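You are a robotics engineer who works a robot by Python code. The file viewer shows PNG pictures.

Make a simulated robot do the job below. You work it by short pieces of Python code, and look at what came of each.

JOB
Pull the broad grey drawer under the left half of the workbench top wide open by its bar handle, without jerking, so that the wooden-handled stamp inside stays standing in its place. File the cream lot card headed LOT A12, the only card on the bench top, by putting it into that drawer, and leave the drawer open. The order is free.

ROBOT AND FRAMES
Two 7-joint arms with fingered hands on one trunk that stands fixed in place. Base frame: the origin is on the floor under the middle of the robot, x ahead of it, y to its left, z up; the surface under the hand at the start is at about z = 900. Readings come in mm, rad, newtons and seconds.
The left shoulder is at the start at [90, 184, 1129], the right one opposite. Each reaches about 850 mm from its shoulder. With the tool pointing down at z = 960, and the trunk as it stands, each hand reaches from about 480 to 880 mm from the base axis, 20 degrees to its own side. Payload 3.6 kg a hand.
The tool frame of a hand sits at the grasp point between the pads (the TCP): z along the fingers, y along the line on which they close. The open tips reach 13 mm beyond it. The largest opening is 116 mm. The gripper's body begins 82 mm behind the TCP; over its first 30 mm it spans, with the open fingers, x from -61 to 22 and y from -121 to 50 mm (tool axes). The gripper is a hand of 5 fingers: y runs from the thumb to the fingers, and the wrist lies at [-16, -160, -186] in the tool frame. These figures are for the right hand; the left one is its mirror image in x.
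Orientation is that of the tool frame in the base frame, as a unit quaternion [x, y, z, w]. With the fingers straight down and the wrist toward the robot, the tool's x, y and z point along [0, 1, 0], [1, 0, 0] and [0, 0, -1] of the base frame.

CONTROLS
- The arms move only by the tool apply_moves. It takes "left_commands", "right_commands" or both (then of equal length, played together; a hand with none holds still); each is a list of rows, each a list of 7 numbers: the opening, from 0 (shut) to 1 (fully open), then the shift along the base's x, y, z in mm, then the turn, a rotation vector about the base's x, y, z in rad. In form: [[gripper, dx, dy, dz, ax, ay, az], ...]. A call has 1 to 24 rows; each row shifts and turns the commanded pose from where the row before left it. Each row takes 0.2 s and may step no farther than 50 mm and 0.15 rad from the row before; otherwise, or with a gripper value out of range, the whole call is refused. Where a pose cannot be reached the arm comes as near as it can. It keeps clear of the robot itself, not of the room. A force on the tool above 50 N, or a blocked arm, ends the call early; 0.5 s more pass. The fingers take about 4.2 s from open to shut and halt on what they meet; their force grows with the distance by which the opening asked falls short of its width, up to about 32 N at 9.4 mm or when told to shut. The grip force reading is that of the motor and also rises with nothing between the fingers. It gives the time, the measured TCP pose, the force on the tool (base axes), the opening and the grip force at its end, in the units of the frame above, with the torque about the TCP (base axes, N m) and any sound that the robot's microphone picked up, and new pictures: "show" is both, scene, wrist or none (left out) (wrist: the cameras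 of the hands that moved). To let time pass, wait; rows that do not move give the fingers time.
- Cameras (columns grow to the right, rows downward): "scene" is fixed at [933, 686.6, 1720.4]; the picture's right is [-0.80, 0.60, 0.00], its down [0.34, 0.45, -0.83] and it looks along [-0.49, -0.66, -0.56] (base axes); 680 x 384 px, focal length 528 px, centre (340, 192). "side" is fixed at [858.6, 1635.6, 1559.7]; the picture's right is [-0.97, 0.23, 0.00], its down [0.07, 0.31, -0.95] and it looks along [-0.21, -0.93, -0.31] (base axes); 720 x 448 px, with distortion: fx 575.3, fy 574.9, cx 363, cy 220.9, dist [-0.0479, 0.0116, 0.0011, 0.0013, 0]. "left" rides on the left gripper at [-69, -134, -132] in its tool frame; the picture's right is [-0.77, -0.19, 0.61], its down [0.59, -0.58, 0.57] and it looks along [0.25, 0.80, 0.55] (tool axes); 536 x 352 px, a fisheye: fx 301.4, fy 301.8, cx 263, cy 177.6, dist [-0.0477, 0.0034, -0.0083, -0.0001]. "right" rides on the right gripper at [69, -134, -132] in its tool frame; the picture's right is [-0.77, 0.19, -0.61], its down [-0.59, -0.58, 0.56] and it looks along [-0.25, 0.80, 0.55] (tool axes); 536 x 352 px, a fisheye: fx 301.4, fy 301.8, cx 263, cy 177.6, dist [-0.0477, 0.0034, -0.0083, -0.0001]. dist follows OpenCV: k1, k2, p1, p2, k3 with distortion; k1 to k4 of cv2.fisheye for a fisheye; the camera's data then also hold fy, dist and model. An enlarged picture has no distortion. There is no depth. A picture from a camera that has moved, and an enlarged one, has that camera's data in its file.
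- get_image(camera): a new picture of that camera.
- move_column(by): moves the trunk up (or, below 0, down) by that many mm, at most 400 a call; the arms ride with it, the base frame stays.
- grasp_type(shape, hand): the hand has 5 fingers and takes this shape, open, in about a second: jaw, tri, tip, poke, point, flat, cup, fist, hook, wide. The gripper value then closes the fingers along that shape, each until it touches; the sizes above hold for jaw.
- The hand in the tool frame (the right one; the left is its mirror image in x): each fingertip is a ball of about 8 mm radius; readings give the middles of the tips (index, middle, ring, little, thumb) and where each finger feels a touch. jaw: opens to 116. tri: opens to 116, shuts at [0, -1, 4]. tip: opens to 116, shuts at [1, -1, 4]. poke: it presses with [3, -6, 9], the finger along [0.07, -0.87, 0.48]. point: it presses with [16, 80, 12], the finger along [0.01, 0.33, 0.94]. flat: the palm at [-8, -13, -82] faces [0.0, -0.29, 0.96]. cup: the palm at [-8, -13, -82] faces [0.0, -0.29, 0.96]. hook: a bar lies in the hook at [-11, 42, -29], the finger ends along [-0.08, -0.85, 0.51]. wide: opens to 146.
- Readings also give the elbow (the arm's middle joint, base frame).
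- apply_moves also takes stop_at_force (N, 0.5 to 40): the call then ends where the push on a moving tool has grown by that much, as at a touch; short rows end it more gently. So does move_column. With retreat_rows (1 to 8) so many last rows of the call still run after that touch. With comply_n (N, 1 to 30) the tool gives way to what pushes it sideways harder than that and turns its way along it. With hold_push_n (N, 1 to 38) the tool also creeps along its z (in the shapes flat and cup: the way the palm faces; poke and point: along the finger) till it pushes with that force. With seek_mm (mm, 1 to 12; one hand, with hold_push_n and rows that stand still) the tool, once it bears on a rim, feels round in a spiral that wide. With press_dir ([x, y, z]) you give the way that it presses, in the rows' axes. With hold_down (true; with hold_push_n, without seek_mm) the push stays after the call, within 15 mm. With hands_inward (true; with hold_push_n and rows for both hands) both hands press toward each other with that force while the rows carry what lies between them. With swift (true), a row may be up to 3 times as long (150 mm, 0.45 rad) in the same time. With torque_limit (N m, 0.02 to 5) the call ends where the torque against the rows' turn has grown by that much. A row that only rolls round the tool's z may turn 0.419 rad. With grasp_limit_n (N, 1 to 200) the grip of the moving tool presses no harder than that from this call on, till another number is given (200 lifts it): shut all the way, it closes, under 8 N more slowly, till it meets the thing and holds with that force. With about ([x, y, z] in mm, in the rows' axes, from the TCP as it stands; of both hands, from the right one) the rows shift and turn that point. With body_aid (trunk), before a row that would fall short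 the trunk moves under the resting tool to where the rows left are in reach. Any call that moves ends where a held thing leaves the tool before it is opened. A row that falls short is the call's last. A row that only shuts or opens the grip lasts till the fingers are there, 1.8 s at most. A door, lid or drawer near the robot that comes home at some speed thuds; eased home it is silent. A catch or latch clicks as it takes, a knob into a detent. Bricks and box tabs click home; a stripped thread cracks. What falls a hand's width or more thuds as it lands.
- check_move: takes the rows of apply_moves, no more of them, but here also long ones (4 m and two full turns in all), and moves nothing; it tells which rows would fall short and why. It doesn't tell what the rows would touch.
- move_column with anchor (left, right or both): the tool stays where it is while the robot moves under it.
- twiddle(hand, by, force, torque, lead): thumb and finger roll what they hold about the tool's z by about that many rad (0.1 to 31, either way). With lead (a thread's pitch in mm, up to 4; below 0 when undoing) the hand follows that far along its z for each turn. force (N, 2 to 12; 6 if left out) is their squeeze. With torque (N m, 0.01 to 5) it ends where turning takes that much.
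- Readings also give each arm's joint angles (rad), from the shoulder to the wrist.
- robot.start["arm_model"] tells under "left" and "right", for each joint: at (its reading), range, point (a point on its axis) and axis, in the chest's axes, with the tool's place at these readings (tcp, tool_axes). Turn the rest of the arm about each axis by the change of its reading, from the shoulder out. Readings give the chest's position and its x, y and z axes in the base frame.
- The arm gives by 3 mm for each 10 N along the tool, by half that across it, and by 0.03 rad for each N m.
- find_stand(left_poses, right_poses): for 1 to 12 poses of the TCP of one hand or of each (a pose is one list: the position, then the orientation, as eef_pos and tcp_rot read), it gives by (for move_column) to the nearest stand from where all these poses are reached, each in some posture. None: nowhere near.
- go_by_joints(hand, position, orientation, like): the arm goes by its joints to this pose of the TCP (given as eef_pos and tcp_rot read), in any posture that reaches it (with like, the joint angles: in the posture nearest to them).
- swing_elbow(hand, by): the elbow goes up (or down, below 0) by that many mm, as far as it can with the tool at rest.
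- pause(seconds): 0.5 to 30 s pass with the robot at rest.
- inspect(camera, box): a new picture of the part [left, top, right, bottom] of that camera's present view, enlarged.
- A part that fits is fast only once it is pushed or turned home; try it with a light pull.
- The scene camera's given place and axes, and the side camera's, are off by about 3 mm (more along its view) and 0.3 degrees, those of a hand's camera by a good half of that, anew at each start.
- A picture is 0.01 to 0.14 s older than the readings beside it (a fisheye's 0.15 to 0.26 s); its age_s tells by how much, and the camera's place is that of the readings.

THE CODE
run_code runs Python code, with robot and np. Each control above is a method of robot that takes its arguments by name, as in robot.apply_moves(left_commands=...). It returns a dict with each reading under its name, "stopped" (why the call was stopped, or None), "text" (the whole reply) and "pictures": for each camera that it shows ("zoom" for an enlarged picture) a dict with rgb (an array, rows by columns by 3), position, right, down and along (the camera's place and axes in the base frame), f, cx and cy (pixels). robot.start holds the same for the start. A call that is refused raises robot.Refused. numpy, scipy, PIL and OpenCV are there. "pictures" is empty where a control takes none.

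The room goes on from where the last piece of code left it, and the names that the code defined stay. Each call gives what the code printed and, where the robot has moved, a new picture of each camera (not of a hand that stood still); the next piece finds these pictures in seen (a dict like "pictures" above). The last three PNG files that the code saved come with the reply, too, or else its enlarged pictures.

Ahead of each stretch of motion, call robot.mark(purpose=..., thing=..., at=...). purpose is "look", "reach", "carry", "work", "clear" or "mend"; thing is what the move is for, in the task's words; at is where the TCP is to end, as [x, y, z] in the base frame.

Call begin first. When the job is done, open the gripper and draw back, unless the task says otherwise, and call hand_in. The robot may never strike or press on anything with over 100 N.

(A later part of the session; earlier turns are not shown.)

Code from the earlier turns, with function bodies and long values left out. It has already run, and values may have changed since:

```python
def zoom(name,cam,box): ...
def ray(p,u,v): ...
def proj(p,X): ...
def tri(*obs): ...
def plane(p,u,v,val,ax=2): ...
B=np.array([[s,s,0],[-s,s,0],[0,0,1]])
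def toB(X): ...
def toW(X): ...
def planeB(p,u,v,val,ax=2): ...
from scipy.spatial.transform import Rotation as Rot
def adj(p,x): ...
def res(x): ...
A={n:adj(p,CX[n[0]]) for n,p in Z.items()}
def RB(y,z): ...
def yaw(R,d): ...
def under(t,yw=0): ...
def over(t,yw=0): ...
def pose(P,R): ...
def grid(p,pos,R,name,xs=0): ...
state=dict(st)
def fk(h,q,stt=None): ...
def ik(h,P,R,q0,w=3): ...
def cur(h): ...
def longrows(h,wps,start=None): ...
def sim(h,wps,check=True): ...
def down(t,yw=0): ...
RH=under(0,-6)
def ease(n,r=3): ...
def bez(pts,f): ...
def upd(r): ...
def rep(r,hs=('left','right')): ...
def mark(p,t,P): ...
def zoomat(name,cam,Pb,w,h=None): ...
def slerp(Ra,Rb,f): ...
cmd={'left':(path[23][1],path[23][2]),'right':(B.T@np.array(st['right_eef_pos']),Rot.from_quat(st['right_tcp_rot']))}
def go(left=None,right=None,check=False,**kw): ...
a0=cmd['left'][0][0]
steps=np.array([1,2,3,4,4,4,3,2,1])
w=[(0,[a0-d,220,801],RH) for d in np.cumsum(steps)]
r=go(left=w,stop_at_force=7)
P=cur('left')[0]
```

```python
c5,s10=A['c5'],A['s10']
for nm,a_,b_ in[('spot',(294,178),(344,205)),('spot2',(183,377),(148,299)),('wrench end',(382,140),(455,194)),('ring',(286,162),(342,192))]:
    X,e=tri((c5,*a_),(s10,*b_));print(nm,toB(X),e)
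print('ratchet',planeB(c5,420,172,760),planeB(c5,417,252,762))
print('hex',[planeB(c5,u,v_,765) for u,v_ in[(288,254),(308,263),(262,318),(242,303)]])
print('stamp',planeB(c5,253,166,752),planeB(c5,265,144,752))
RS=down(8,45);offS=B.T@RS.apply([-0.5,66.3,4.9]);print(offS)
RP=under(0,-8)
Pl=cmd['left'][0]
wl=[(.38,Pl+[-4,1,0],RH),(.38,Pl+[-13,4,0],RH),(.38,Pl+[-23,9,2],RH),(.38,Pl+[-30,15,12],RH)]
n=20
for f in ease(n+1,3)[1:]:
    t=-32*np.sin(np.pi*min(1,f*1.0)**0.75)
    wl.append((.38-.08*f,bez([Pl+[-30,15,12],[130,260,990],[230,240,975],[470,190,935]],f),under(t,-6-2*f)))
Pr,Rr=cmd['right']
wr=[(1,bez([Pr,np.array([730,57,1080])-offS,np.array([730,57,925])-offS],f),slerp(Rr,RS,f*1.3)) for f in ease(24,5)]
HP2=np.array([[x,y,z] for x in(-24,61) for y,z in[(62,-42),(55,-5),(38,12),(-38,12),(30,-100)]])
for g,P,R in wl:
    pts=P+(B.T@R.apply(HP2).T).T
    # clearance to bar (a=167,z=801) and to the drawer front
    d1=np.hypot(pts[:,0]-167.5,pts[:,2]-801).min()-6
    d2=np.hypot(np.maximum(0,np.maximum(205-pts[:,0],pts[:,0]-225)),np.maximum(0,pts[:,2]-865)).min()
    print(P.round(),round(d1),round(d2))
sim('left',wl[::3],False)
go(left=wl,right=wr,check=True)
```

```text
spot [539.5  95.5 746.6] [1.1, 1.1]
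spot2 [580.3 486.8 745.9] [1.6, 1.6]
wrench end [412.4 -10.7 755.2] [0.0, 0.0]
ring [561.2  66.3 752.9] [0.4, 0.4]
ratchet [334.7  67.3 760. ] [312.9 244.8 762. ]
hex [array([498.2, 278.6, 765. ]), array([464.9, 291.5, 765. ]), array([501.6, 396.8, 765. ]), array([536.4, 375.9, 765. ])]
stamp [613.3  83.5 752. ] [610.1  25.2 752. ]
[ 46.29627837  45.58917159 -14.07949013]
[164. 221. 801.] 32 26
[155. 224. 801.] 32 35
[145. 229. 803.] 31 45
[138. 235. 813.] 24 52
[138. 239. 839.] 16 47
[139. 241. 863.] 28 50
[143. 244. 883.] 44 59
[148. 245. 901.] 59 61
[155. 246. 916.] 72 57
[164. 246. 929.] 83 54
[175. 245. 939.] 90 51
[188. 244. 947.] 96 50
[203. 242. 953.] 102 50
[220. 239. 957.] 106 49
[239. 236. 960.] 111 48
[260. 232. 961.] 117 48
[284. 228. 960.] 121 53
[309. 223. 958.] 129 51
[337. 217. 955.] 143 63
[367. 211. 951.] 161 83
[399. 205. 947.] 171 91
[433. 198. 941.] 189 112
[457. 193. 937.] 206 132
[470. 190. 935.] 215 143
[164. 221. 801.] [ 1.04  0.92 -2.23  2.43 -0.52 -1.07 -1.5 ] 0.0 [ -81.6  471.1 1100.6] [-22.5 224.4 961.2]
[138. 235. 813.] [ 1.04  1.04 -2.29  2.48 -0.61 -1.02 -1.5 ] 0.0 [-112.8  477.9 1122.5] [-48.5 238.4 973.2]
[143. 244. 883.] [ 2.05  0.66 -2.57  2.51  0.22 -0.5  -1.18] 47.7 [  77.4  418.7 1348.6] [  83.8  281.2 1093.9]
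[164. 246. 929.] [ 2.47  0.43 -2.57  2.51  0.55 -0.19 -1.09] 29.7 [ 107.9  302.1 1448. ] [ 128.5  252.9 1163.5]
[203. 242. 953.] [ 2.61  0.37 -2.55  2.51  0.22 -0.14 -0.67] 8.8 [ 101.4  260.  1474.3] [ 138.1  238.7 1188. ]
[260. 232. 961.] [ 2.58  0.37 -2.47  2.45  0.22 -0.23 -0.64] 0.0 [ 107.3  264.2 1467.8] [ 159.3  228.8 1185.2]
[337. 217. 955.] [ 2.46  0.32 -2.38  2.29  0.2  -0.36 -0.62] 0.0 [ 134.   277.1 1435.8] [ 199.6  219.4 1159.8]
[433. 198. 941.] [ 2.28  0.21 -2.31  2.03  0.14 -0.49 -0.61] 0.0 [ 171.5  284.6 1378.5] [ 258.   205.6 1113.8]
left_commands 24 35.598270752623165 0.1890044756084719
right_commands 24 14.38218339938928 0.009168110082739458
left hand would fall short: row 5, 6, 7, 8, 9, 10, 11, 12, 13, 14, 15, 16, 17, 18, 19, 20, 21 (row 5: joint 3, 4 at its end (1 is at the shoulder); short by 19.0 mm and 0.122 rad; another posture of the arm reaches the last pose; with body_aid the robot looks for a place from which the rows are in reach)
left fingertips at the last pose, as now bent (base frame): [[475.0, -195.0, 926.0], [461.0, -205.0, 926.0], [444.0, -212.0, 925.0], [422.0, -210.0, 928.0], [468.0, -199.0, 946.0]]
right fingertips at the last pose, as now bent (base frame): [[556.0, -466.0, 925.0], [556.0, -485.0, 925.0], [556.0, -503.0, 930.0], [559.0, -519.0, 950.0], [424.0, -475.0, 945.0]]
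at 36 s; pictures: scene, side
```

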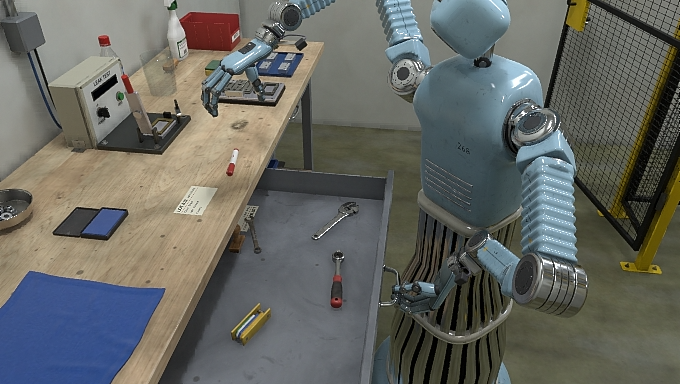

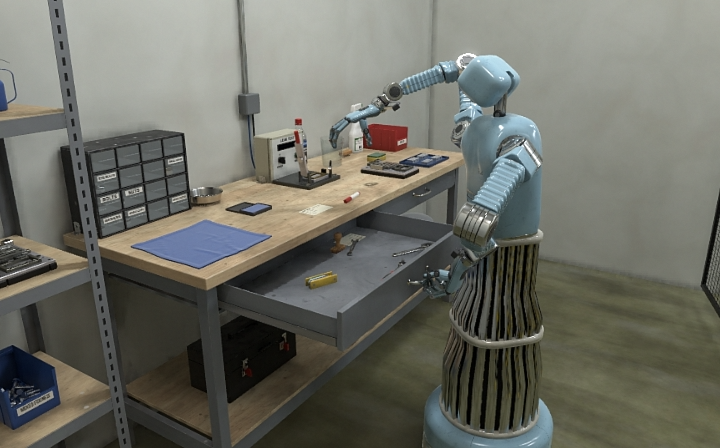

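```python
def rollA(R,d): return Rot.from_rotvec(toW([1,0,0])*np.radians(d))*R
print([toB(p) for p in fk('left',state['left_joint angles'])[2]])
def mk(bb,yw,rl,tt=0):
    wl=[(.38,Pl+[-5,1,0],RH),(.38,Pl+[-16,6,0],RH),(.38,Pl+[-28,16,0],RH)]
    for f in ease(22,2)[1:]:
        k=np.sin(np.pi*f**0.85)
        wl.append((.38-.08*f,bez([Pl+[-28,16,0],[120,240+bb*1.3,940],[200,240+bb*1.2,985],[470,190,935]],f),rollA(under(tt*k,-6-2*f+yw*k),rl*k)))
    return wl
for prm in[(100,-25,-15),(150,-15,-15),(100,-15,-30),(180,0,-20),(200,0,0)]:
    wl=mk(*prm);print(prm,'wrist',(wl[10][1]+B.T@wl[10][2].apply([16,-160,-186])).round())
    q=np.array(state['left_joint angles']);Q=[];E=[]
    for g,P,R in wl:
        q,e=ik('left',P,R,q);Q.append(q);E.append(e)
    print(np.min(Q,0).round(2),np.max(Q,0).round(2),round(max(E),1))
    print(robot.check_move(left_commands=longrows('left',wl,cmd['left']))['text'].split('\n')[0])
```

```text
[array([ -56.5,  120.4, 1206.3]), array([ -89.8,  179.2, 1214.5]), array([ -88.3,  269. , 1188. ]), array([ -76.2,  470.4, 1099.5]), array([ -52.6,  400.8, 1036.8]), array([-16.5, 225.4, 957.3]), array([ 19.9, 221.4, 916.3])]
(100, -25, -15) wrist [   4.  449. 1057.]
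[ 1.03  0.17 -2.33  1.91 -0.83 -1.07 -1.5 ] [ 2.19  1.59 -1.69  2.43  0.15  0.45 -0.68] 0.1
every row is in reach
(150, -15, -15) wrist [  -8.  466. 1064.]
[ 1.03  0.15 -2.38  1.91 -0.81 -1.07 -1.5 ] [ 2.21  1.64 -1.68  2.43  0.11  0.41 -0.61] 0.1
every row is in reach
(100, -15, -30) wrist [  -8.  453. 1036.]
[ 0.75  0.16 -2.29  1.91 -0.84 -1.07 -1.5 ] [ 2.2   1.58 -1.42  2.43  0.13  0.52 -0.64] 0.2
every row is in reach
(180, 0, -20) wrist [ -16.  460. 1072.]
[ 1.03  0.14 -2.4   1.91 -0.75 -1.07 -1.5 ] [ 2.22  1.67 -1.79  2.43  0.1   0.29 -0.59] 0.1
every row is in reach
(200, 0, 0) wrist [ -16.  424. 1084.]
[ 1.03  0.29 -2.51  1.92 -0.63 -1.07 -1.5 ] [ 2.03  1.58 -2.12  2.46  0.38 -0.14 -1.1 ] 0.0
every row is in reach
at 36 s; pictures: scene, side
```

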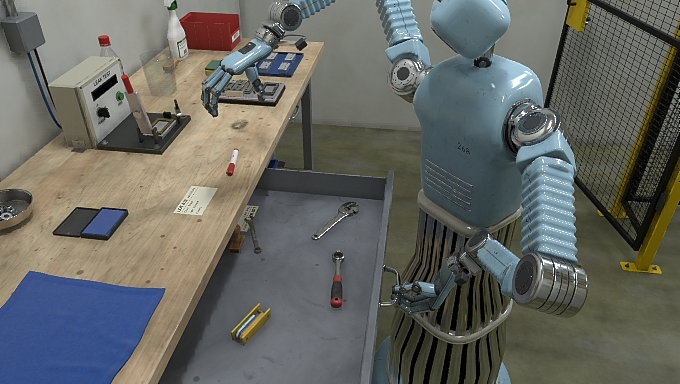

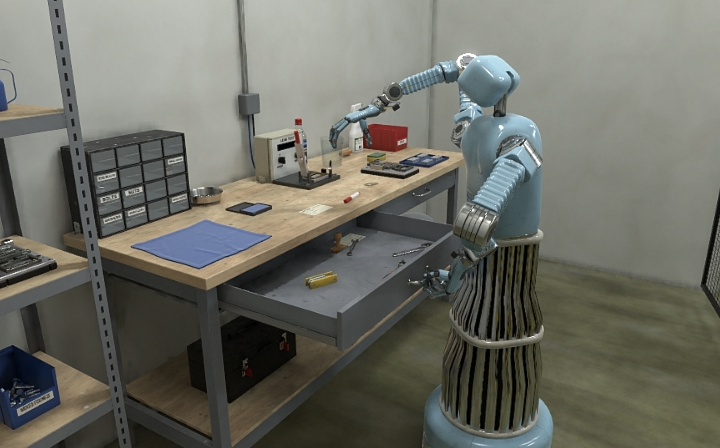

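```python
def mk(bb,yw,rl):
    wl=[(.38,Pl+[-5,1,0],RH),(.38,Pl+[-16,6,0],RH),(.38,Pl+[-29,16,0],RH)]
    for f in ease(21,2):
        k=np.sin(np.pi*f**0.85)
        wl.append((.38-.08*f,bez([Pl+[-29,16,0],[105,240+bb*1.3,935],[210,240+bb*1.2,1000],[480,170,925]],f),rollA(under(0,-6-2*f+yw*k),rl*k)))
    return wl
wl=mk(100,-20,-12)
HP2=np.array([[x,y,z] for x in(-22,0,36) for y,z in[(62,-42),(55,-5),(45,5),(34,13),(24,12),(-24,12),(-38,12),(30,-100)]]+[[56,50,-30],[56,35,-8]])
out=[]
for g,P,R in wl:
    pts=P+(B.T@R.apply(HP2).T).T
    d1=np.sqrt((pts[:,0]-167.5)**2+(pts[:,2]-799)**2+np.maximum(0,pts[:,1]-270)**2).min()-6
    d2=np.hypot(np.maximum(0,np.maximum(205-pts[:,0],pts[:,0]-225)),np.maximum(0,pts[:,2]-865)).min()
    print(P.round(),round(d1),round(d2))
go(left=wl,right=wr,check=True)
```

```text
[163. 221. 801.] 16 26
[152. 226. 801.] 16 37
[139. 236. 801.] 20 50
[137. 246. 811.] 14 52
[134. 264. 830.] 13 53
[133. 279. 848.] 21 53
[134. 293. 865.] 33 51
[138. 304. 880.] 45 47
[143. 313. 894.] 55 41
[151. 320. 907.] 65 34
[161. 324. 919.] 72 29
[173. 326. 929.] 79 24
[187. 326. 938.] 86 19
[204. 323. 945.] 87 21
[223. 317. 950.] 90 20
[245. 310. 954.] 95 21
[268. 299. 956.] 104 27
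[294. 287. 957.] 118 37
[323. 271. 955.] 130 55
[353. 253. 952.] 141 62
[386. 233. 947.] 158 76
[422. 210. 940.] 180 102
[460. 184. 930.] 208 135
[480. 170. 925.] 224 154
left_commands 24 46.87576868316434 0.08469773214698517
right_commands 24 14.38218339938928 0.009168110082739458
every row is in reach
left fingertips at the last pose, as now bent (base frame): [[468.0, -216.0, 916.0], [454.0, -227.0, 916.0], [437.0, -233.0, 915.0], [415.0, -231.0, 918.0], [461.0, -220.0, 936.0]]
right fingertips at the last pose, as now bent (base frame): [[556.0, -466.0, 925.0], [556.0, -485.0, 925.0], [556.0, -503.0, 930.0], [559.0, -519.0, 950.0], [424.0, -475.0, 945.0]]
at 36 s; pictures: scene, side
```

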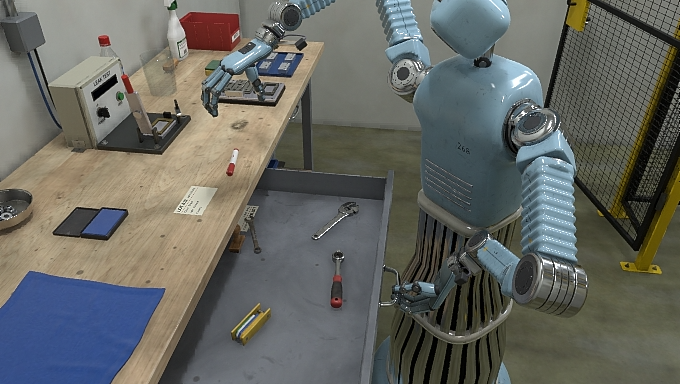

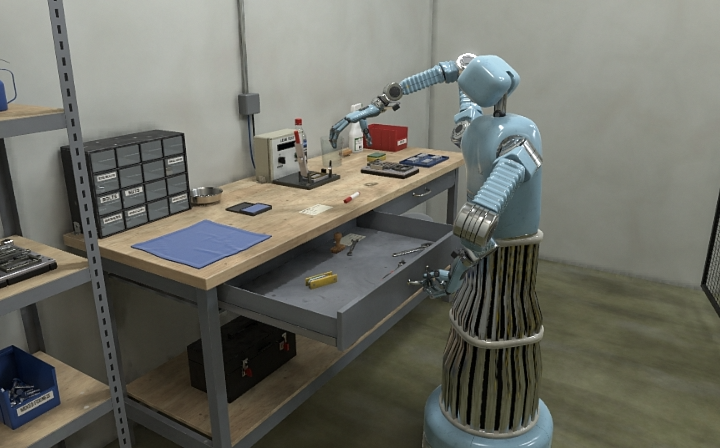

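```python
mark('clear','bar handle of the drawer',Pl+[-29,16,0])
r=go(left=[(.38,Pl,RH)]+wl[:3])
if not r['stopped'] and r['left_finger_gap']>40:
    wl=[]
    for f in ease(24,3):
        k=np.sin(np.pi*f**0.85)
        wl.append((.38-.08*f,bez([Pl+[-29,16,0],[105,370,940],[210,360,1012],[480,170,925]],f),rollA(under(0,-6-2*f-20*k),-12*k)))
    wr=[(1,bez([Pr,np.array([730,57,1080])-offS,np.array([730,57,920])-offS],f),slerp(Rr,RS,f*1.3)) for f in ease(24,5)]
    ck=robot.check_move(left_commands=longrows('left',wl,cmd['left']),right_commands=longrows('right',wr,cmd['right']))['text'];print(ck)
    if ck.startswith('every row'):
        mark('reach','cream lot card LOT A12',np.array([730,57,908])-offS)
        r=go(left=wl,right=wr)
zoomat('c6','scene',[700,57,910],150,85)
zoomat('s12','side',[700,57,910],90,56)
zoomat('r6','right',[720,57,905],200,200)
```

```text
t 39.1 stopped None
left [140.9 235.  801. ] y [  -0.2   -0.1 -100. ] z [ 99.4 -10.6  -0.2] F [-0.4  0.4  0.7] gap 44.9 grip 0.0 q [0.983, 1.052, -2.227, 2.435, -0.595, -0.976, -1.529] elb [-124.7  473.4 1114.7]
["left joints allow a turn about the tool's z of: [0.524, -0.524]"]
every row is in reach
left fingertips at the last pose, as now bent (base frame): [[470.0, -217.0, 895.0], [455.0, -227.0, 895.0], [438.0, -235.0, 894.0], [414.0, -232.0, 892.0], [463.0, -223.0, 955.0]]
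right fingertips at the last pose, as now bent (base frame): [[556.0, -466.0, 920.0], [556.0, -485.0, 920.0], [556.0, -503.0, 925.0], [559.0, -519.0, 945.0], [424.0, -475.0, 940.0]]
t 44.4 stopped None
left [481.5 170.1 925.6] y [  -0.6   -0.2 -100. ] z [ 99.  -13.9  -0.5] F [0.  0.6 0.3] gap 35.6 grip 0.1 q [2.142, 0.136, -2.218, 1.848, 0.265, -0.515, -0.801] elb [ 189.8  284.4 1335. ]
right [683.4  11.1 934.8] y [ 70.   70.  -13.8] z [ -9.6 -10.  -99. ] F [-1.   0.1  0.1] gap 115.9 grip 0.1 q [-0.935, 2.229, 0.262, 1.635, -0.45, 0.084, 2.594] elb [ 425.2 -216.  1336.5]
["left joints allow a turn about the tool's z of: [0.0, -3.84]", "right joints allow a turn about the tool's z of: [0.175, 0.0]"]
c6 [129, 157, 279, 242] expected at [336. 185.]
s12 [277, 181, 367, 237] expected at [347. 217.]
r6 [151, 90, 351, 290] expected at [275. 263.]
at 44 s; pictures: scene, right, left, side, c6.png, s12.png, r6.png
```

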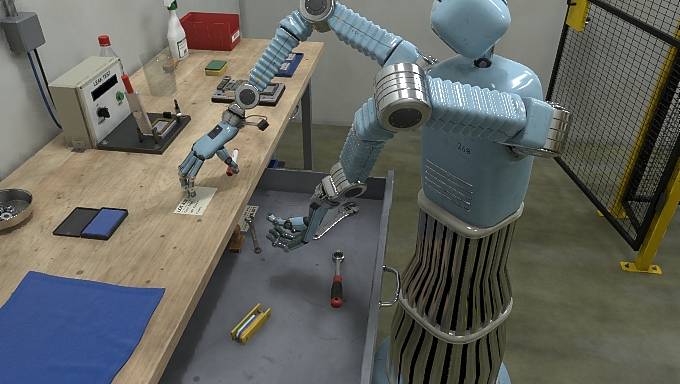

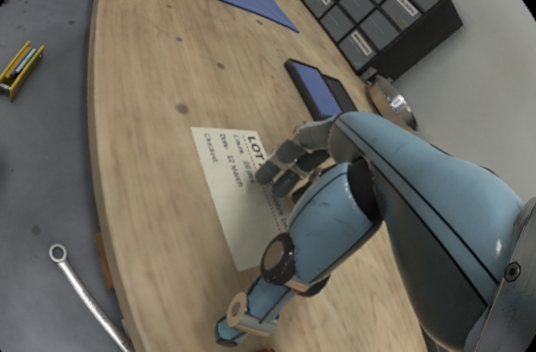

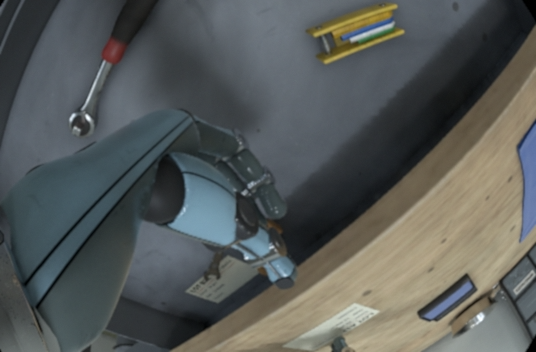

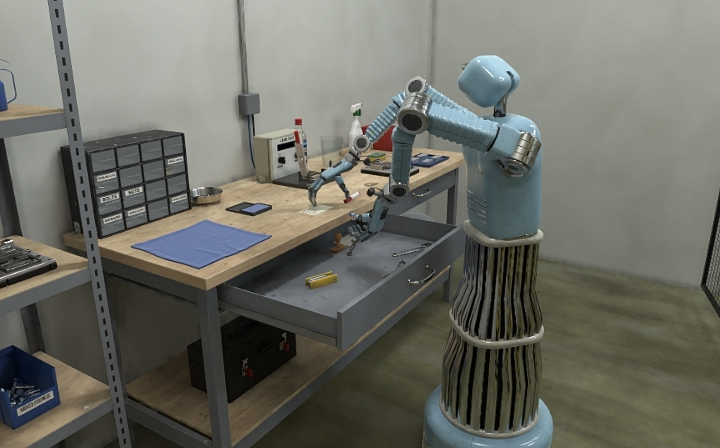

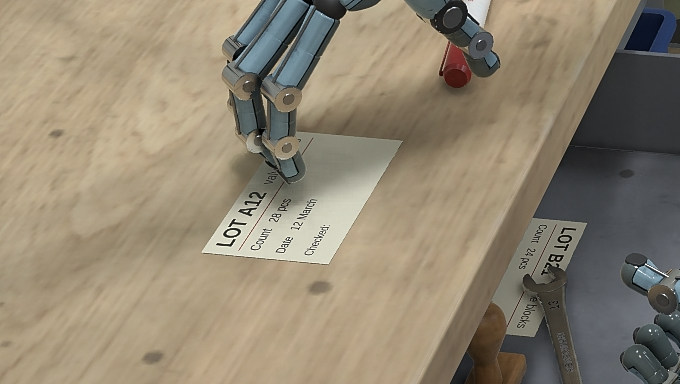

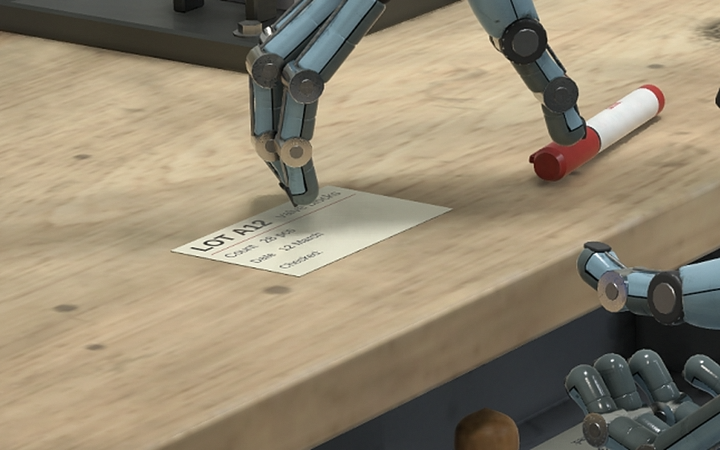

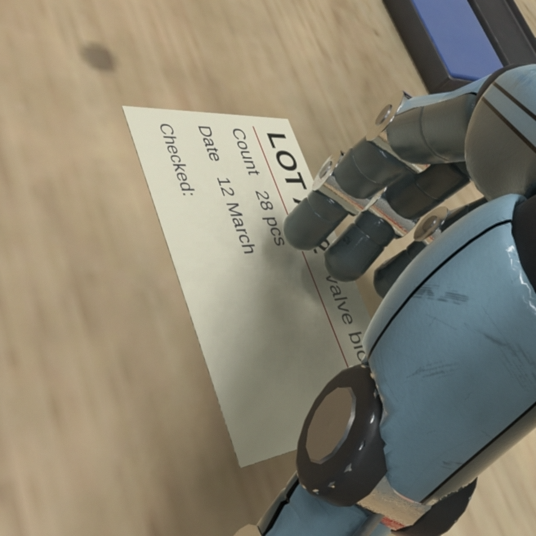

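```python
T=lambda a,b,z:np.array([a,b,z],float)-offS
print('card',[planeB(A['r6'],u,v_,900.4) for u,v_ in[(122,106),(240,467),(289,118)]])
w=[(1,T(730,57,907),RS)]+[(1,T(a,57,907),RS) for a in(700,670,640,616)]+[(1,T(620,52,940),RS),(1,T(650,-10,1020),RS),(1,T(670,-70,1080),RS)]
sim('right',w,False)
ck=robot.check_move(right_commands=longrows('right',w,cmd['right']))['text'];print(ck)
if ck.startswith('every row'):
    r=go(right=[(1,T(730,57,z),RS) for z in(917,914,912,910.5,909.5,908.7,908,907.3,906.6,906,905.3,904.6,904)],stop_at_force=2.5)
    print(r['text'])
zoomat('s12','side',[700,57,910],90,56)
```

```text
card [array([682.5, 124.6, 900.4]), array([682. ,  -4.7, 900.4]), array([761.7, 125.4, 900.4])]
[684.  11. 921.] [-1.05  2.22  0.37  1.61 -0.45  0.07  2.57] 0.0 [ 429.  -215.8 1325.9] [ 601.3  -93.8 1127.9]
[654.  11. 921.] [-0.85  2.24  0.13  1.77 -0.42 -0.03  2.58] 0.1 [ 421.7 -216.  1343.4] [ 571.4  -93.9 1127.9]
[624.  11. 921.] [-0.69  2.27 -0.04  1.91 -0.4  -0.13  2.58] 0.0 [ 414.7 -214.4 1358.5] [ 541.4  -93.9 1127.9]
[594.  11. 921.] [-0.59  2.3  -0.16  2.05 -0.39 -0.22  2.58] 0.0 [ 408.2 -211.5 1371.4] [ 511.4  -93.8 1127.9]
[570.  11. 921.] [-0.53  2.33 -0.23  2.14 -0.38 -0.3   2.58] 0.0 [ 403.7 -208.4 1380.2] [ 487.4  -93.8 1127.9]
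[574.   6. 954.] [-0.3   2.37 -0.41  2.17 -0.4  -0.21  2.62] 0.0 [ 383.4 -215.7 1402.7] [ 491.4  -98.8 1160.9]
[ 604.  -56. 1034.] [ 0.36  2.4  -0.93  2.07 -0.3   0.18  2.41] 0.2 [ 323.4 -273.2 1419.6] [ 521.4 -160.6 1241. ]
[ 624. -116. 1094.] [ 0.58  2.47 -1.12  1.89 -0.22  0.48  2.26] 0.1 [ 289.5 -293.2 1423.8] [ 541.3 -220.8 1300.9]
every row is in reach
right fingertips at the last pose, as now bent (base frame): [[423.0, -513.0, 1080.0], [423.0, -532.0, 1080.0], [424.0, -550.0, 1085.0], [427.0, -566.0, 1105.0], [292.0, -523.0, 1100.0]]
t 46.9 stopped stopped in row 10 (right hand): the force on the tool changed by as much as was asked; the commanded pose now lies on the row's line, as far along as the tool got
right [684.1  11.7 922.9] y [ 70.2  69.9 -13.7] z [ -9.4 -10.  -99.1] F [-0.6 -0.4  0.2] gap 115.9 grip 0.1 q [-1.031, 2.224, 0.344, 1.623, -0.442, 0.061, 2.569] elb [ 426.5 -216.1 1328.4]
["right joints allow a turn about the tool's z of: [0.175, 0.0]", "stopped in row 10 (right hand): the force on the tool changed by as much as was asked; the commanded pose now lies on the row's line, as far along as the tool got"]
time_s: 46.9
left_eef_pos: [460.8, -219.1, 924.9]
left_tcp_rot: [-0.225, 0.672, -0.669, 0.222]
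left_ft_force: [-0.2, -0.1, -0.4]
left_moment: [0.03, 0.01, 0.0]
left_finger_gap: 35.6
left_grip_force: 0.1
left_shape: jaw
left_fingertips: [[-9.3, 25.8, 4.9], [10.2, 24.7, 4.9], [27.2, 26.7, -0.3], [44.2, 28.7, -16.7], [0.1, -26.2, 3.0]]
left_joint angles: [2.138, 0.138, -2.22, 1.852, 0.262, -0.517, -0.799]
left_elbow: [337.4, 70.3, 1334.0]
right_eef_pos: [492.0, -475.4, 922.9]
right_tcp_rot: [0.706, 0.705, -0.05, -0.047]
right_ft_force: [-0.7, 0.2, 0.2]
right_moment: [0.02, 0.0, -0.02]
right_finger_gap: 115.9
right_grip_force: 0.1
right_shape: jaw
right_fingertips: [[9.1, 66.6, 4.4], [-10.0, 66.2, 3.9], [-27.9, 65.8, 0.1], [-43.8, 65.4, -19.3], [-0.6, -66.9, 4.4]]
right_joint angles: [-1.031, 2.224, 0.344, 1.623, -0.442, 0.061, 2.569]
right_elbow: [148.8, -454.4, 1328.4]
right joints allow a turn about the tool's z of: [0.175, 0.0]
trunk travel left (down, up): [-401.0, 361.0]
chest position: [23.4, -0.6, 1207.3]
chest axes: [[0.9969, 0.0, -0.0786], [0.0, 1.0, 0.0003], [0.0786, -0.0003, 0.9969]]
stopped in row 10 (right hand): the force on the tool changed by as much as was asked; the commanded pose now lies on the row's line, as far along as the tool got
s12 [277, 181, 367, 237] expected at [347. 217.]
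at 47 s; pictures: scene, right, left, side, s12.png
```

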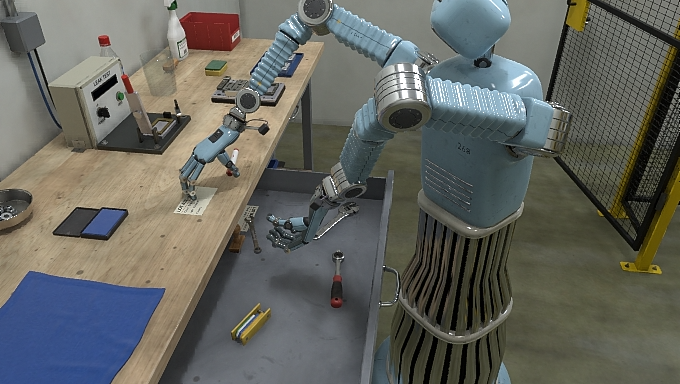

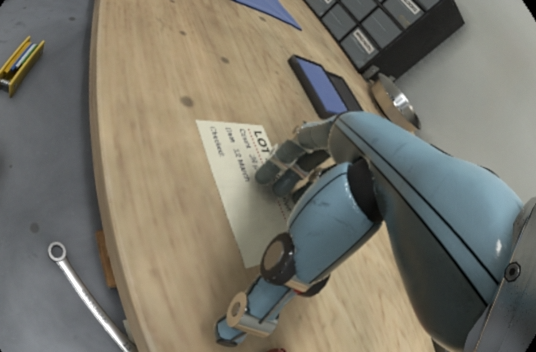

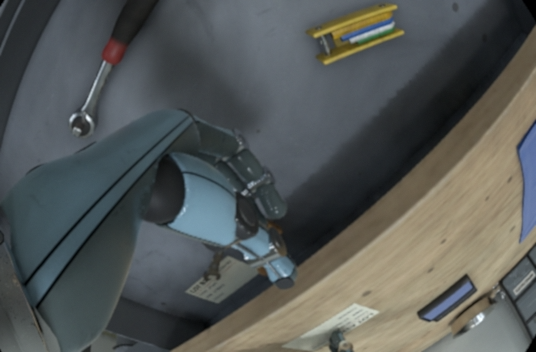

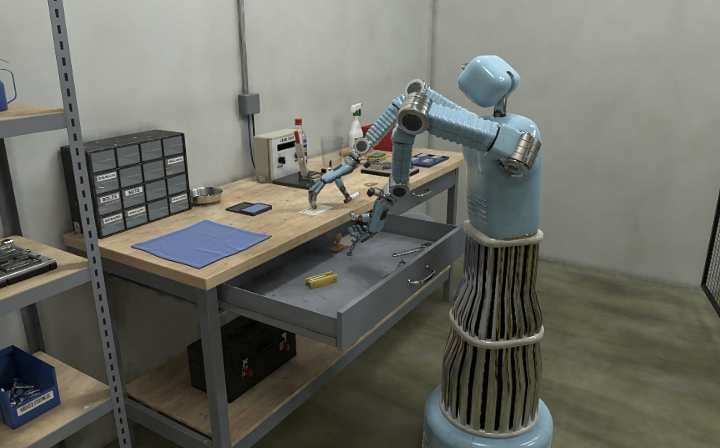

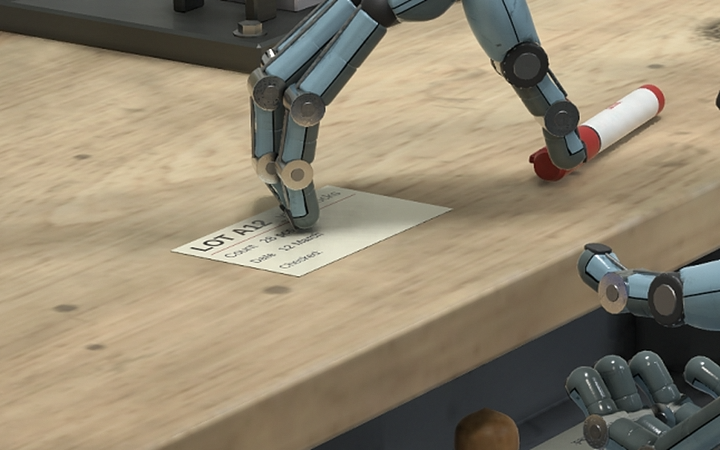

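```python
Pc,Rc=cmd['right']
w=[(1,Pc,Rc)]*3+[(1,Pc+np.array([-112*f,0,0]),Rc) for f in ease(17,3)]
mark('work','cream lot card LOT A12, slid to the bench edge',w[-1][1])
r=go(right=w,hold_push_n=4,press_dir=[0,0,-1]);print(r.get('right_touch'),r['right_fingertips'])
zoomat('c6','scene',[620,57,900],150,85)
zoomat('s12','side',[620,57,900],90,56)
zoomat('r6','right',[610,57,900],220,220)
```

```text
t 51.4 stopped None
right [572.5  13.9 922.5] y [ 70.2  70.  -13.4] z [ -9.6  -9.4 -99.1] F [ 1.4 -0.4  4.9] gap 116.0 grip 0.0 q [-0.531, 2.314, -0.227, 2.138, -0.349, -0.295, 2.545] elb [ 403.9 -212.7 1377.4]
["right joints allow a turn about the tool's z of: [1.222, -1.92]"]
[None, [-11.1, 69.2, 13.2], None, None, None] [[9.1, 66.6, 4.4], [-8.6, 66.3, 3.6], [-27.9, 65.8, 0.1], [-43.8, 65.4, -19.3], [-0.6, -66.9, 4.4]]
c6 [158, 162, 308, 247] expected at [337. 187.]
s12 [294, 187, 384, 243] expected at [349. 216.]
r6 [148, 77, 368, 297] expected at [272. 263.]
at 51 s; pictures: scene, right, side, c6.png, s12.png, r6.png
```

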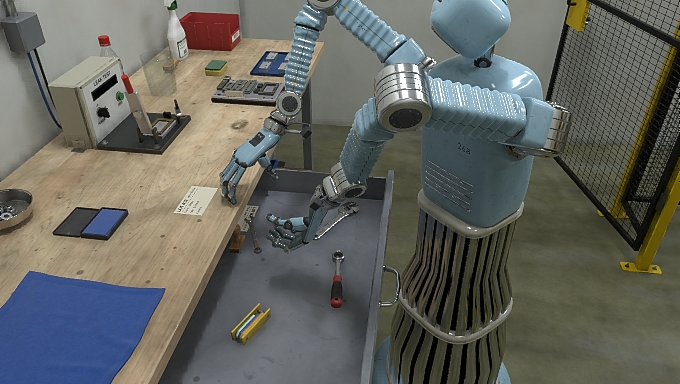

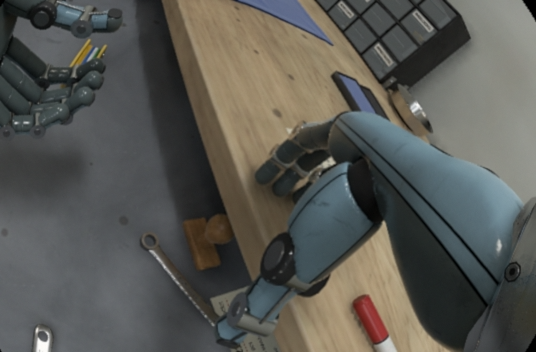

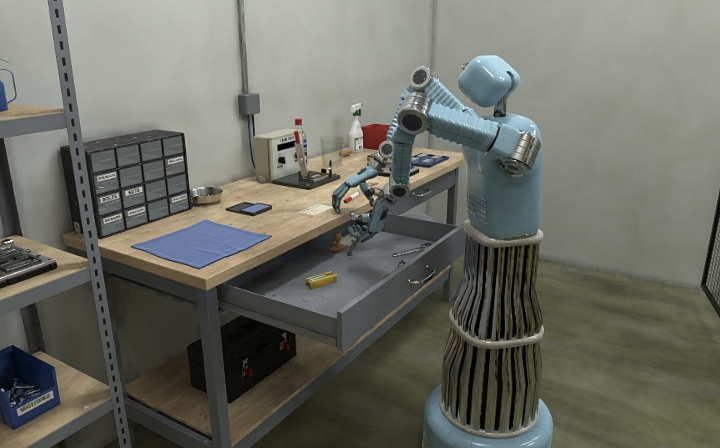

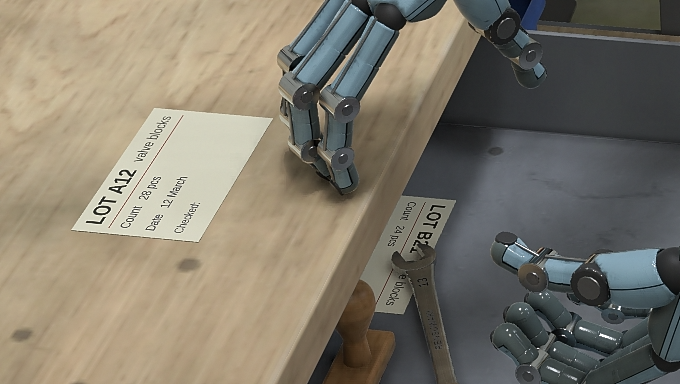

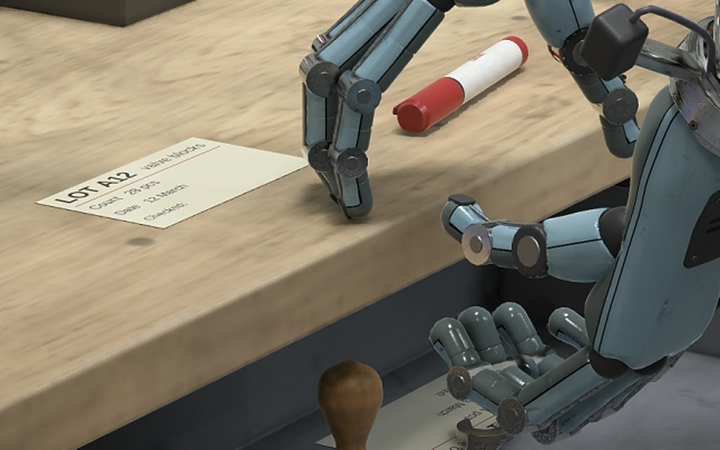

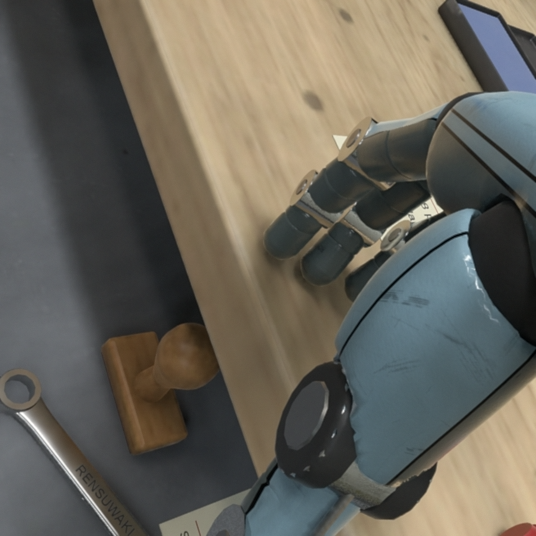

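```python
RF=down(15,45);offF=B.T@RF.apply([-10,128,-32]);print(offF)
TF=lambda a,b,z:np.array([a,b,z],float)-offF
cmd['right']=cur('right');Pc,Rc=cmd['right']
goal=TF(728,57,908);goal[2]=952
w=[(1,bez([Pc,Pc+[0,0,35],goal],f),slerp(Rc,RF,f**1.5)) for f in ease(8,2)]
w2=w+[(1,TF(728,57,907),RF),(1,TF(670,57,907),RF),(1,TF(614,57,907),RF)]
ck=robot.check_move(right_commands=longrows('right',w2,cmd['right']))['text'];print(ck,TF(728,57,908))
if ck.startswith('every row'):
    mark('mend','cream lot card LOT A12, touched anew with the finger pads',TF(728,57,908))
    r=go(right=w)
    r=robot.grasp_type(shape='flat',hand='right');rep(r,['right']);print(r['right_fingertips'])
zoomat('c6','scene',[690,30,920],150,85)
zoomat('s12','side',[690,30,930],90,56)
```

```text
[100.35310011  86.21096449  -2.21921133]
every row is in reach
right fingertips at the last pose, as now bent (base frame): [[402.0, -375.0, 885.0], [402.0, -393.0, 886.0], [403.0, -412.0, 890.0], [408.0, -428.0, 909.0], [274.0, -384.0, 921.0]] [627.64689989 -29.21096449 910.21921133]
t 53.6 stopped None
right [625.5 -32.4 950. ] y [ 68.1  68.5 -26.1] z [-18.4 -18.5 -96.5] F [-0.3  0.1  0.1] gap 115.7 grip 0.1 q [-0.398, 2.304, -0.321, 1.873, -0.284, 0.124, 2.464] elb [ 393.4 -224.8 1385. ]
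["right joints allow a turn about the tool's z of: [0.175, -0.349]"]
t 54.5 stopped None
right [625.3 -32.9 950.1] y [ 67.8  68.5 -26.8] z [-19.2 -18.7 -96.3] F [-0.9  0.2 -0.2] gap 107.8 grip 0.1 q [-0.401, 2.304, -0.319, 1.866, -0.281, 0.138, 2.466] elb [ 393.4 -224.8 1385. ]
[[12.3, 110.6, -28.6], [-10.5, 124.2, -24.9], [-34.7, 115.6, -31.8], [-58.6, 80.7, -37.2], [48.7, 47.3, -60.7]]
c6 [135, 148, 285, 233] expected at [338. 187.]
s12 [283, 175, 373, 231] expected at [348. 215.]
at 55 s; pictures: scene, right, side, c6.png, s12.png
```

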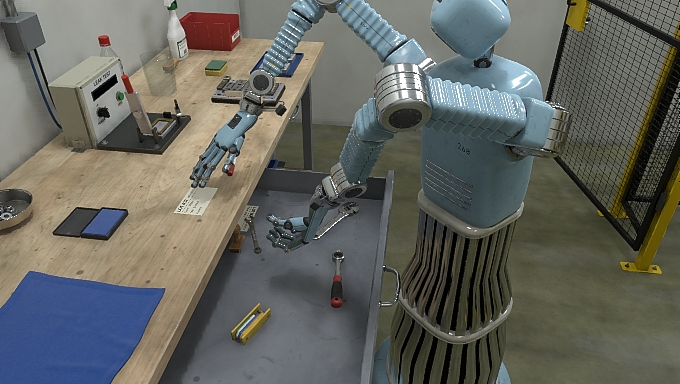

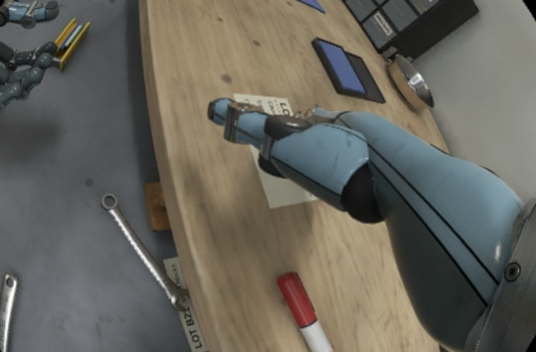

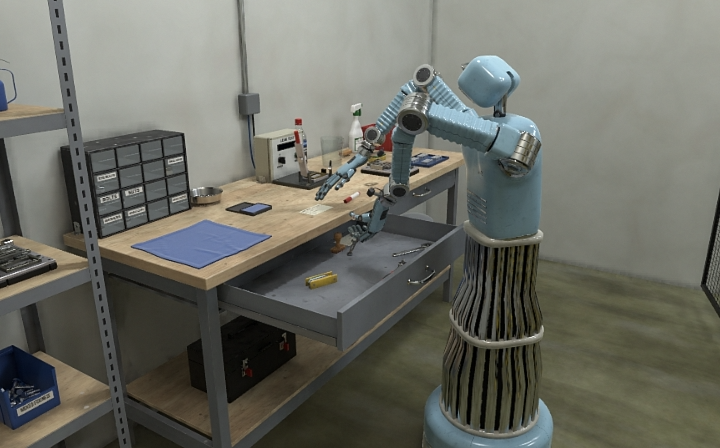

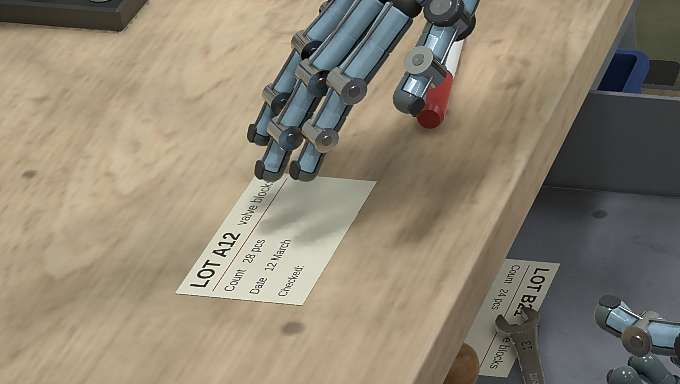

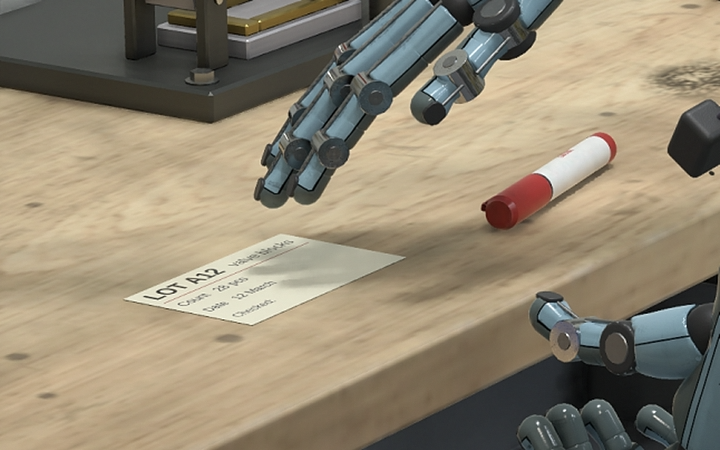

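```python
print('card',[planeB(A['c6'],u,v_,900.4) for u,v_ in[(176,293),(305,304),(376,181)]])
offF=B.T@RF.apply([-10.5,124.2,-24.9])
Pc,Rc=cmd['right'];goal=TF(732,58,910.5)
r=go(right=[(1,Pc+(goal-Pc)*f,RF) for f in (.2,.48,.72,.88,.96,1)])
Pc=cmd['right'][0]
w=[(1,Pc,RF)]*4+[(1,Pc+np.array([-40*f,0,0]),RF) for f in ease(8,3)]
mark('work','cream lot card LOT A12, slid to the bench edge',TF(620,58,908))
r=go(right=w,hold_push_n=3.5,press_dir=[0,0,-1]);print(r.get('right_touch'),r['right_fingertips'])
zoomat('c6','scene',[650,57,900],150,85)
zoomat('s12','side',[650,57,900],90,56)
```

```text
card [array([757.5, 119.9, 900.4]), array([680.5, 119.3, 900.4]), array([682.1,  -7.4, 900.4])]
t 56.1 stopped None
right [634.6 -27.  917.3] y [ 67.8  68.5 -26.8] z [-19.2 -18.7 -96.3] F [0.2 0.6 0.3] gap 107.8 grip 0.0 q [-0.675, 2.269, -0.086, 1.794, -0.283, 0.093, 2.45] elb [ 416.8 -216.3 1360. ]
["right joints allow a turn about the tool's z of: [0.175, -0.349]"]
t 59.0 stopped None
right [594.5 -25.3 908. ] y [ 68.6  68.4 -25. ] z [-17.7 -17.6 -96.8] F [1.3 0.2 4.4] gap 107.8 grip 0.1 q [-0.569, 2.281, -0.218, 1.976, -0.271, -0.068, 2.436] elb [ 406.7 -218.3 1367.6]
["right joints allow a turn about the tool's z of: [1.222, -0.175]"]
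[None, [-12.0, 128.6, -26.1], None, None, None] [[13.3, 115.5, -35.9], [-12.0, 128.5, -31.1], [-36.0, 115.8, -35.4], [-59.6, 83.8, -41.3], [41.8, 51.2, -61.6]]
c6 [147, 161, 297, 246] expected at [338. 187.]
s12 [288, 186, 378, 242] expected at [345. 214.]
at 59 s; pictures: scene, right, left, side, c6.png, s12.png
```

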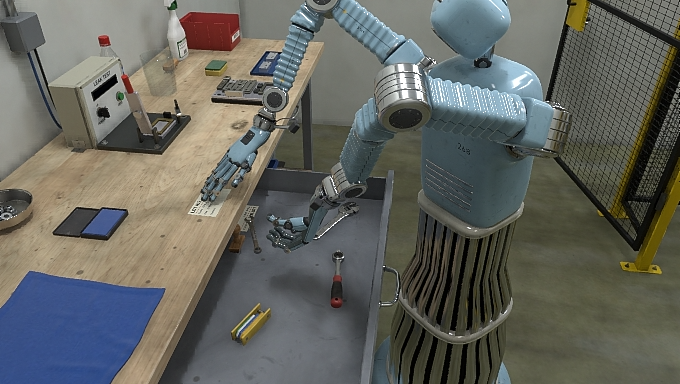

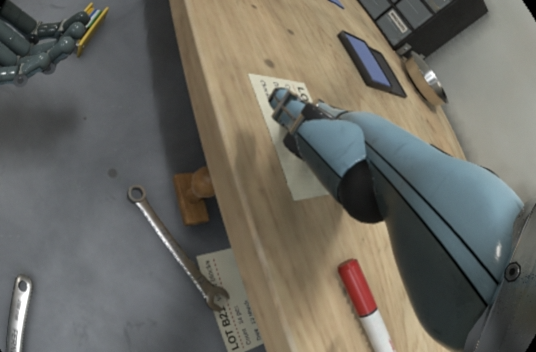

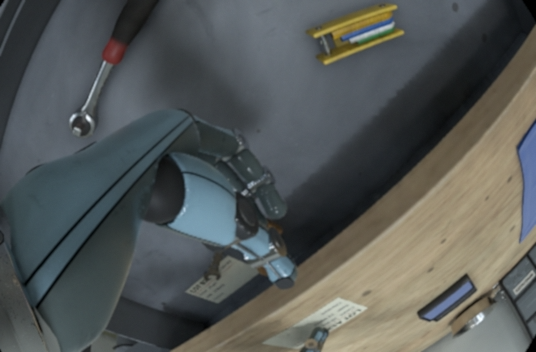

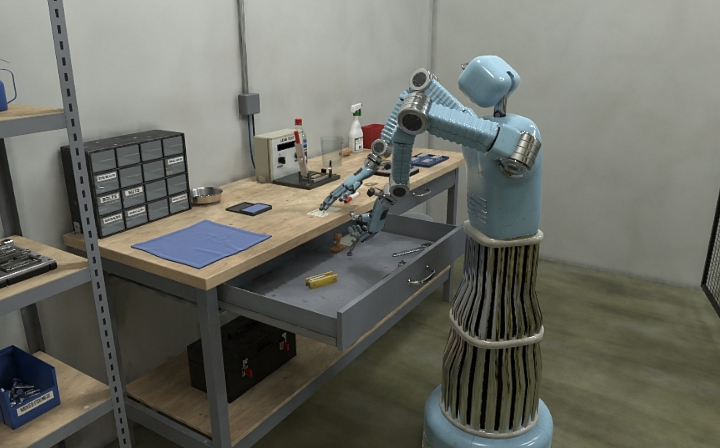

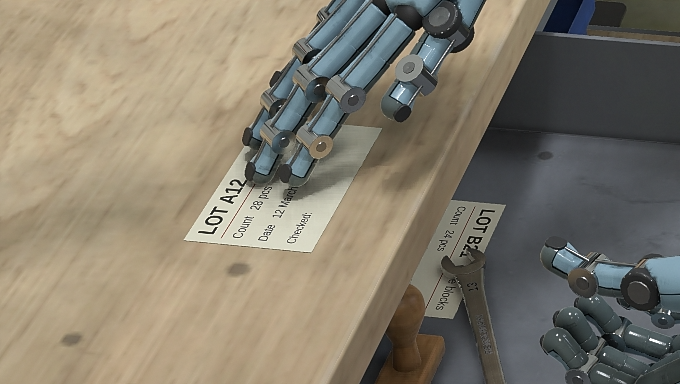

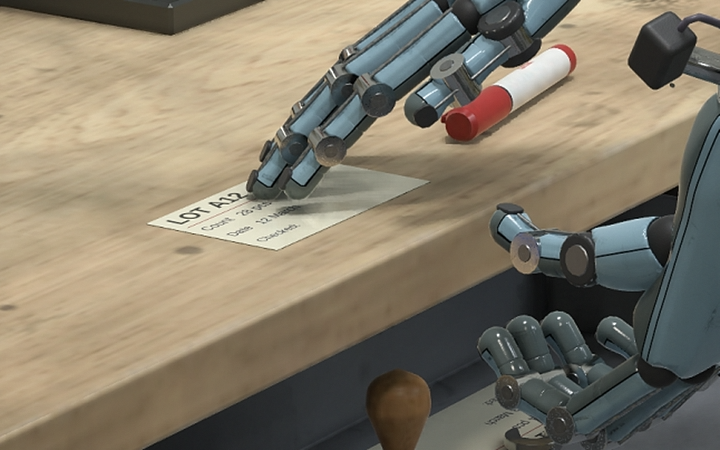

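```python
cs=[planeB(A['c6'],u,v_,900.4) for u,v_ in[(184,241),(311,252),(381,128)]];print('card',cs)
near=(cs[1][0]+cs[2][0])/2;d=near-571;print(d)
cmd['right']=cur('right');Pc,Rc=cmd['right']
if 60<d<85:
    w=[(1,Pc+np.array([-d*f,0,0]),Rc) for f in ease(12,3)]
    r=go(right=w,hold_push_n=3.5,press_dir=[0,0,-1]);print(r.get('right_touch'),r['right_fingertips'])
zoomat('c6','scene',[610,57,900],150,85)
zoomat('s12','side',[610,57,900],90,56)
zoomat('l6','left',[600,57,900],220,140)
```

```text
card [array([719.7, 121. , 900.4]), array([644.3, 120.5, 900.4]), array([644.1,  -6.5, 900.4])]
73.20000000000005
t 61.9 stopped None
right [521.9 -25.  906.8] y [ 68.3  68.3 -25.9] z [-18.4 -18.2 -96.6] F [ 0.6 -0.4  2.6] gap 107.8 grip 0.1 q [-0.387, 2.337, -0.431, 2.274, -0.253, -0.276, 2.416] elb [ 392.5 -218.4 1393.1]
["right joints allow a turn about the tool's z of: [1.222, -6.283]"]
[None, [-12.6, 132.3, -27.8], None, None, None] [[13.3, 115.5, -35.9], [-11.9, 129.9, -33.9], [-36.0, 115.8, -35.4], [-59.6, 83.8, -41.3], [41.8, 51.2, -61.6]]
c6 [162, 163, 312, 248] expected at [336. 184.]
s12 [297, 187, 387, 243] expected at [343. 219.]
l6 [157, 246, 377, 352] expected at [267. 285.]
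at 62 s; pictures: scene, right, side, c6.png, s12.png, l6.png
```

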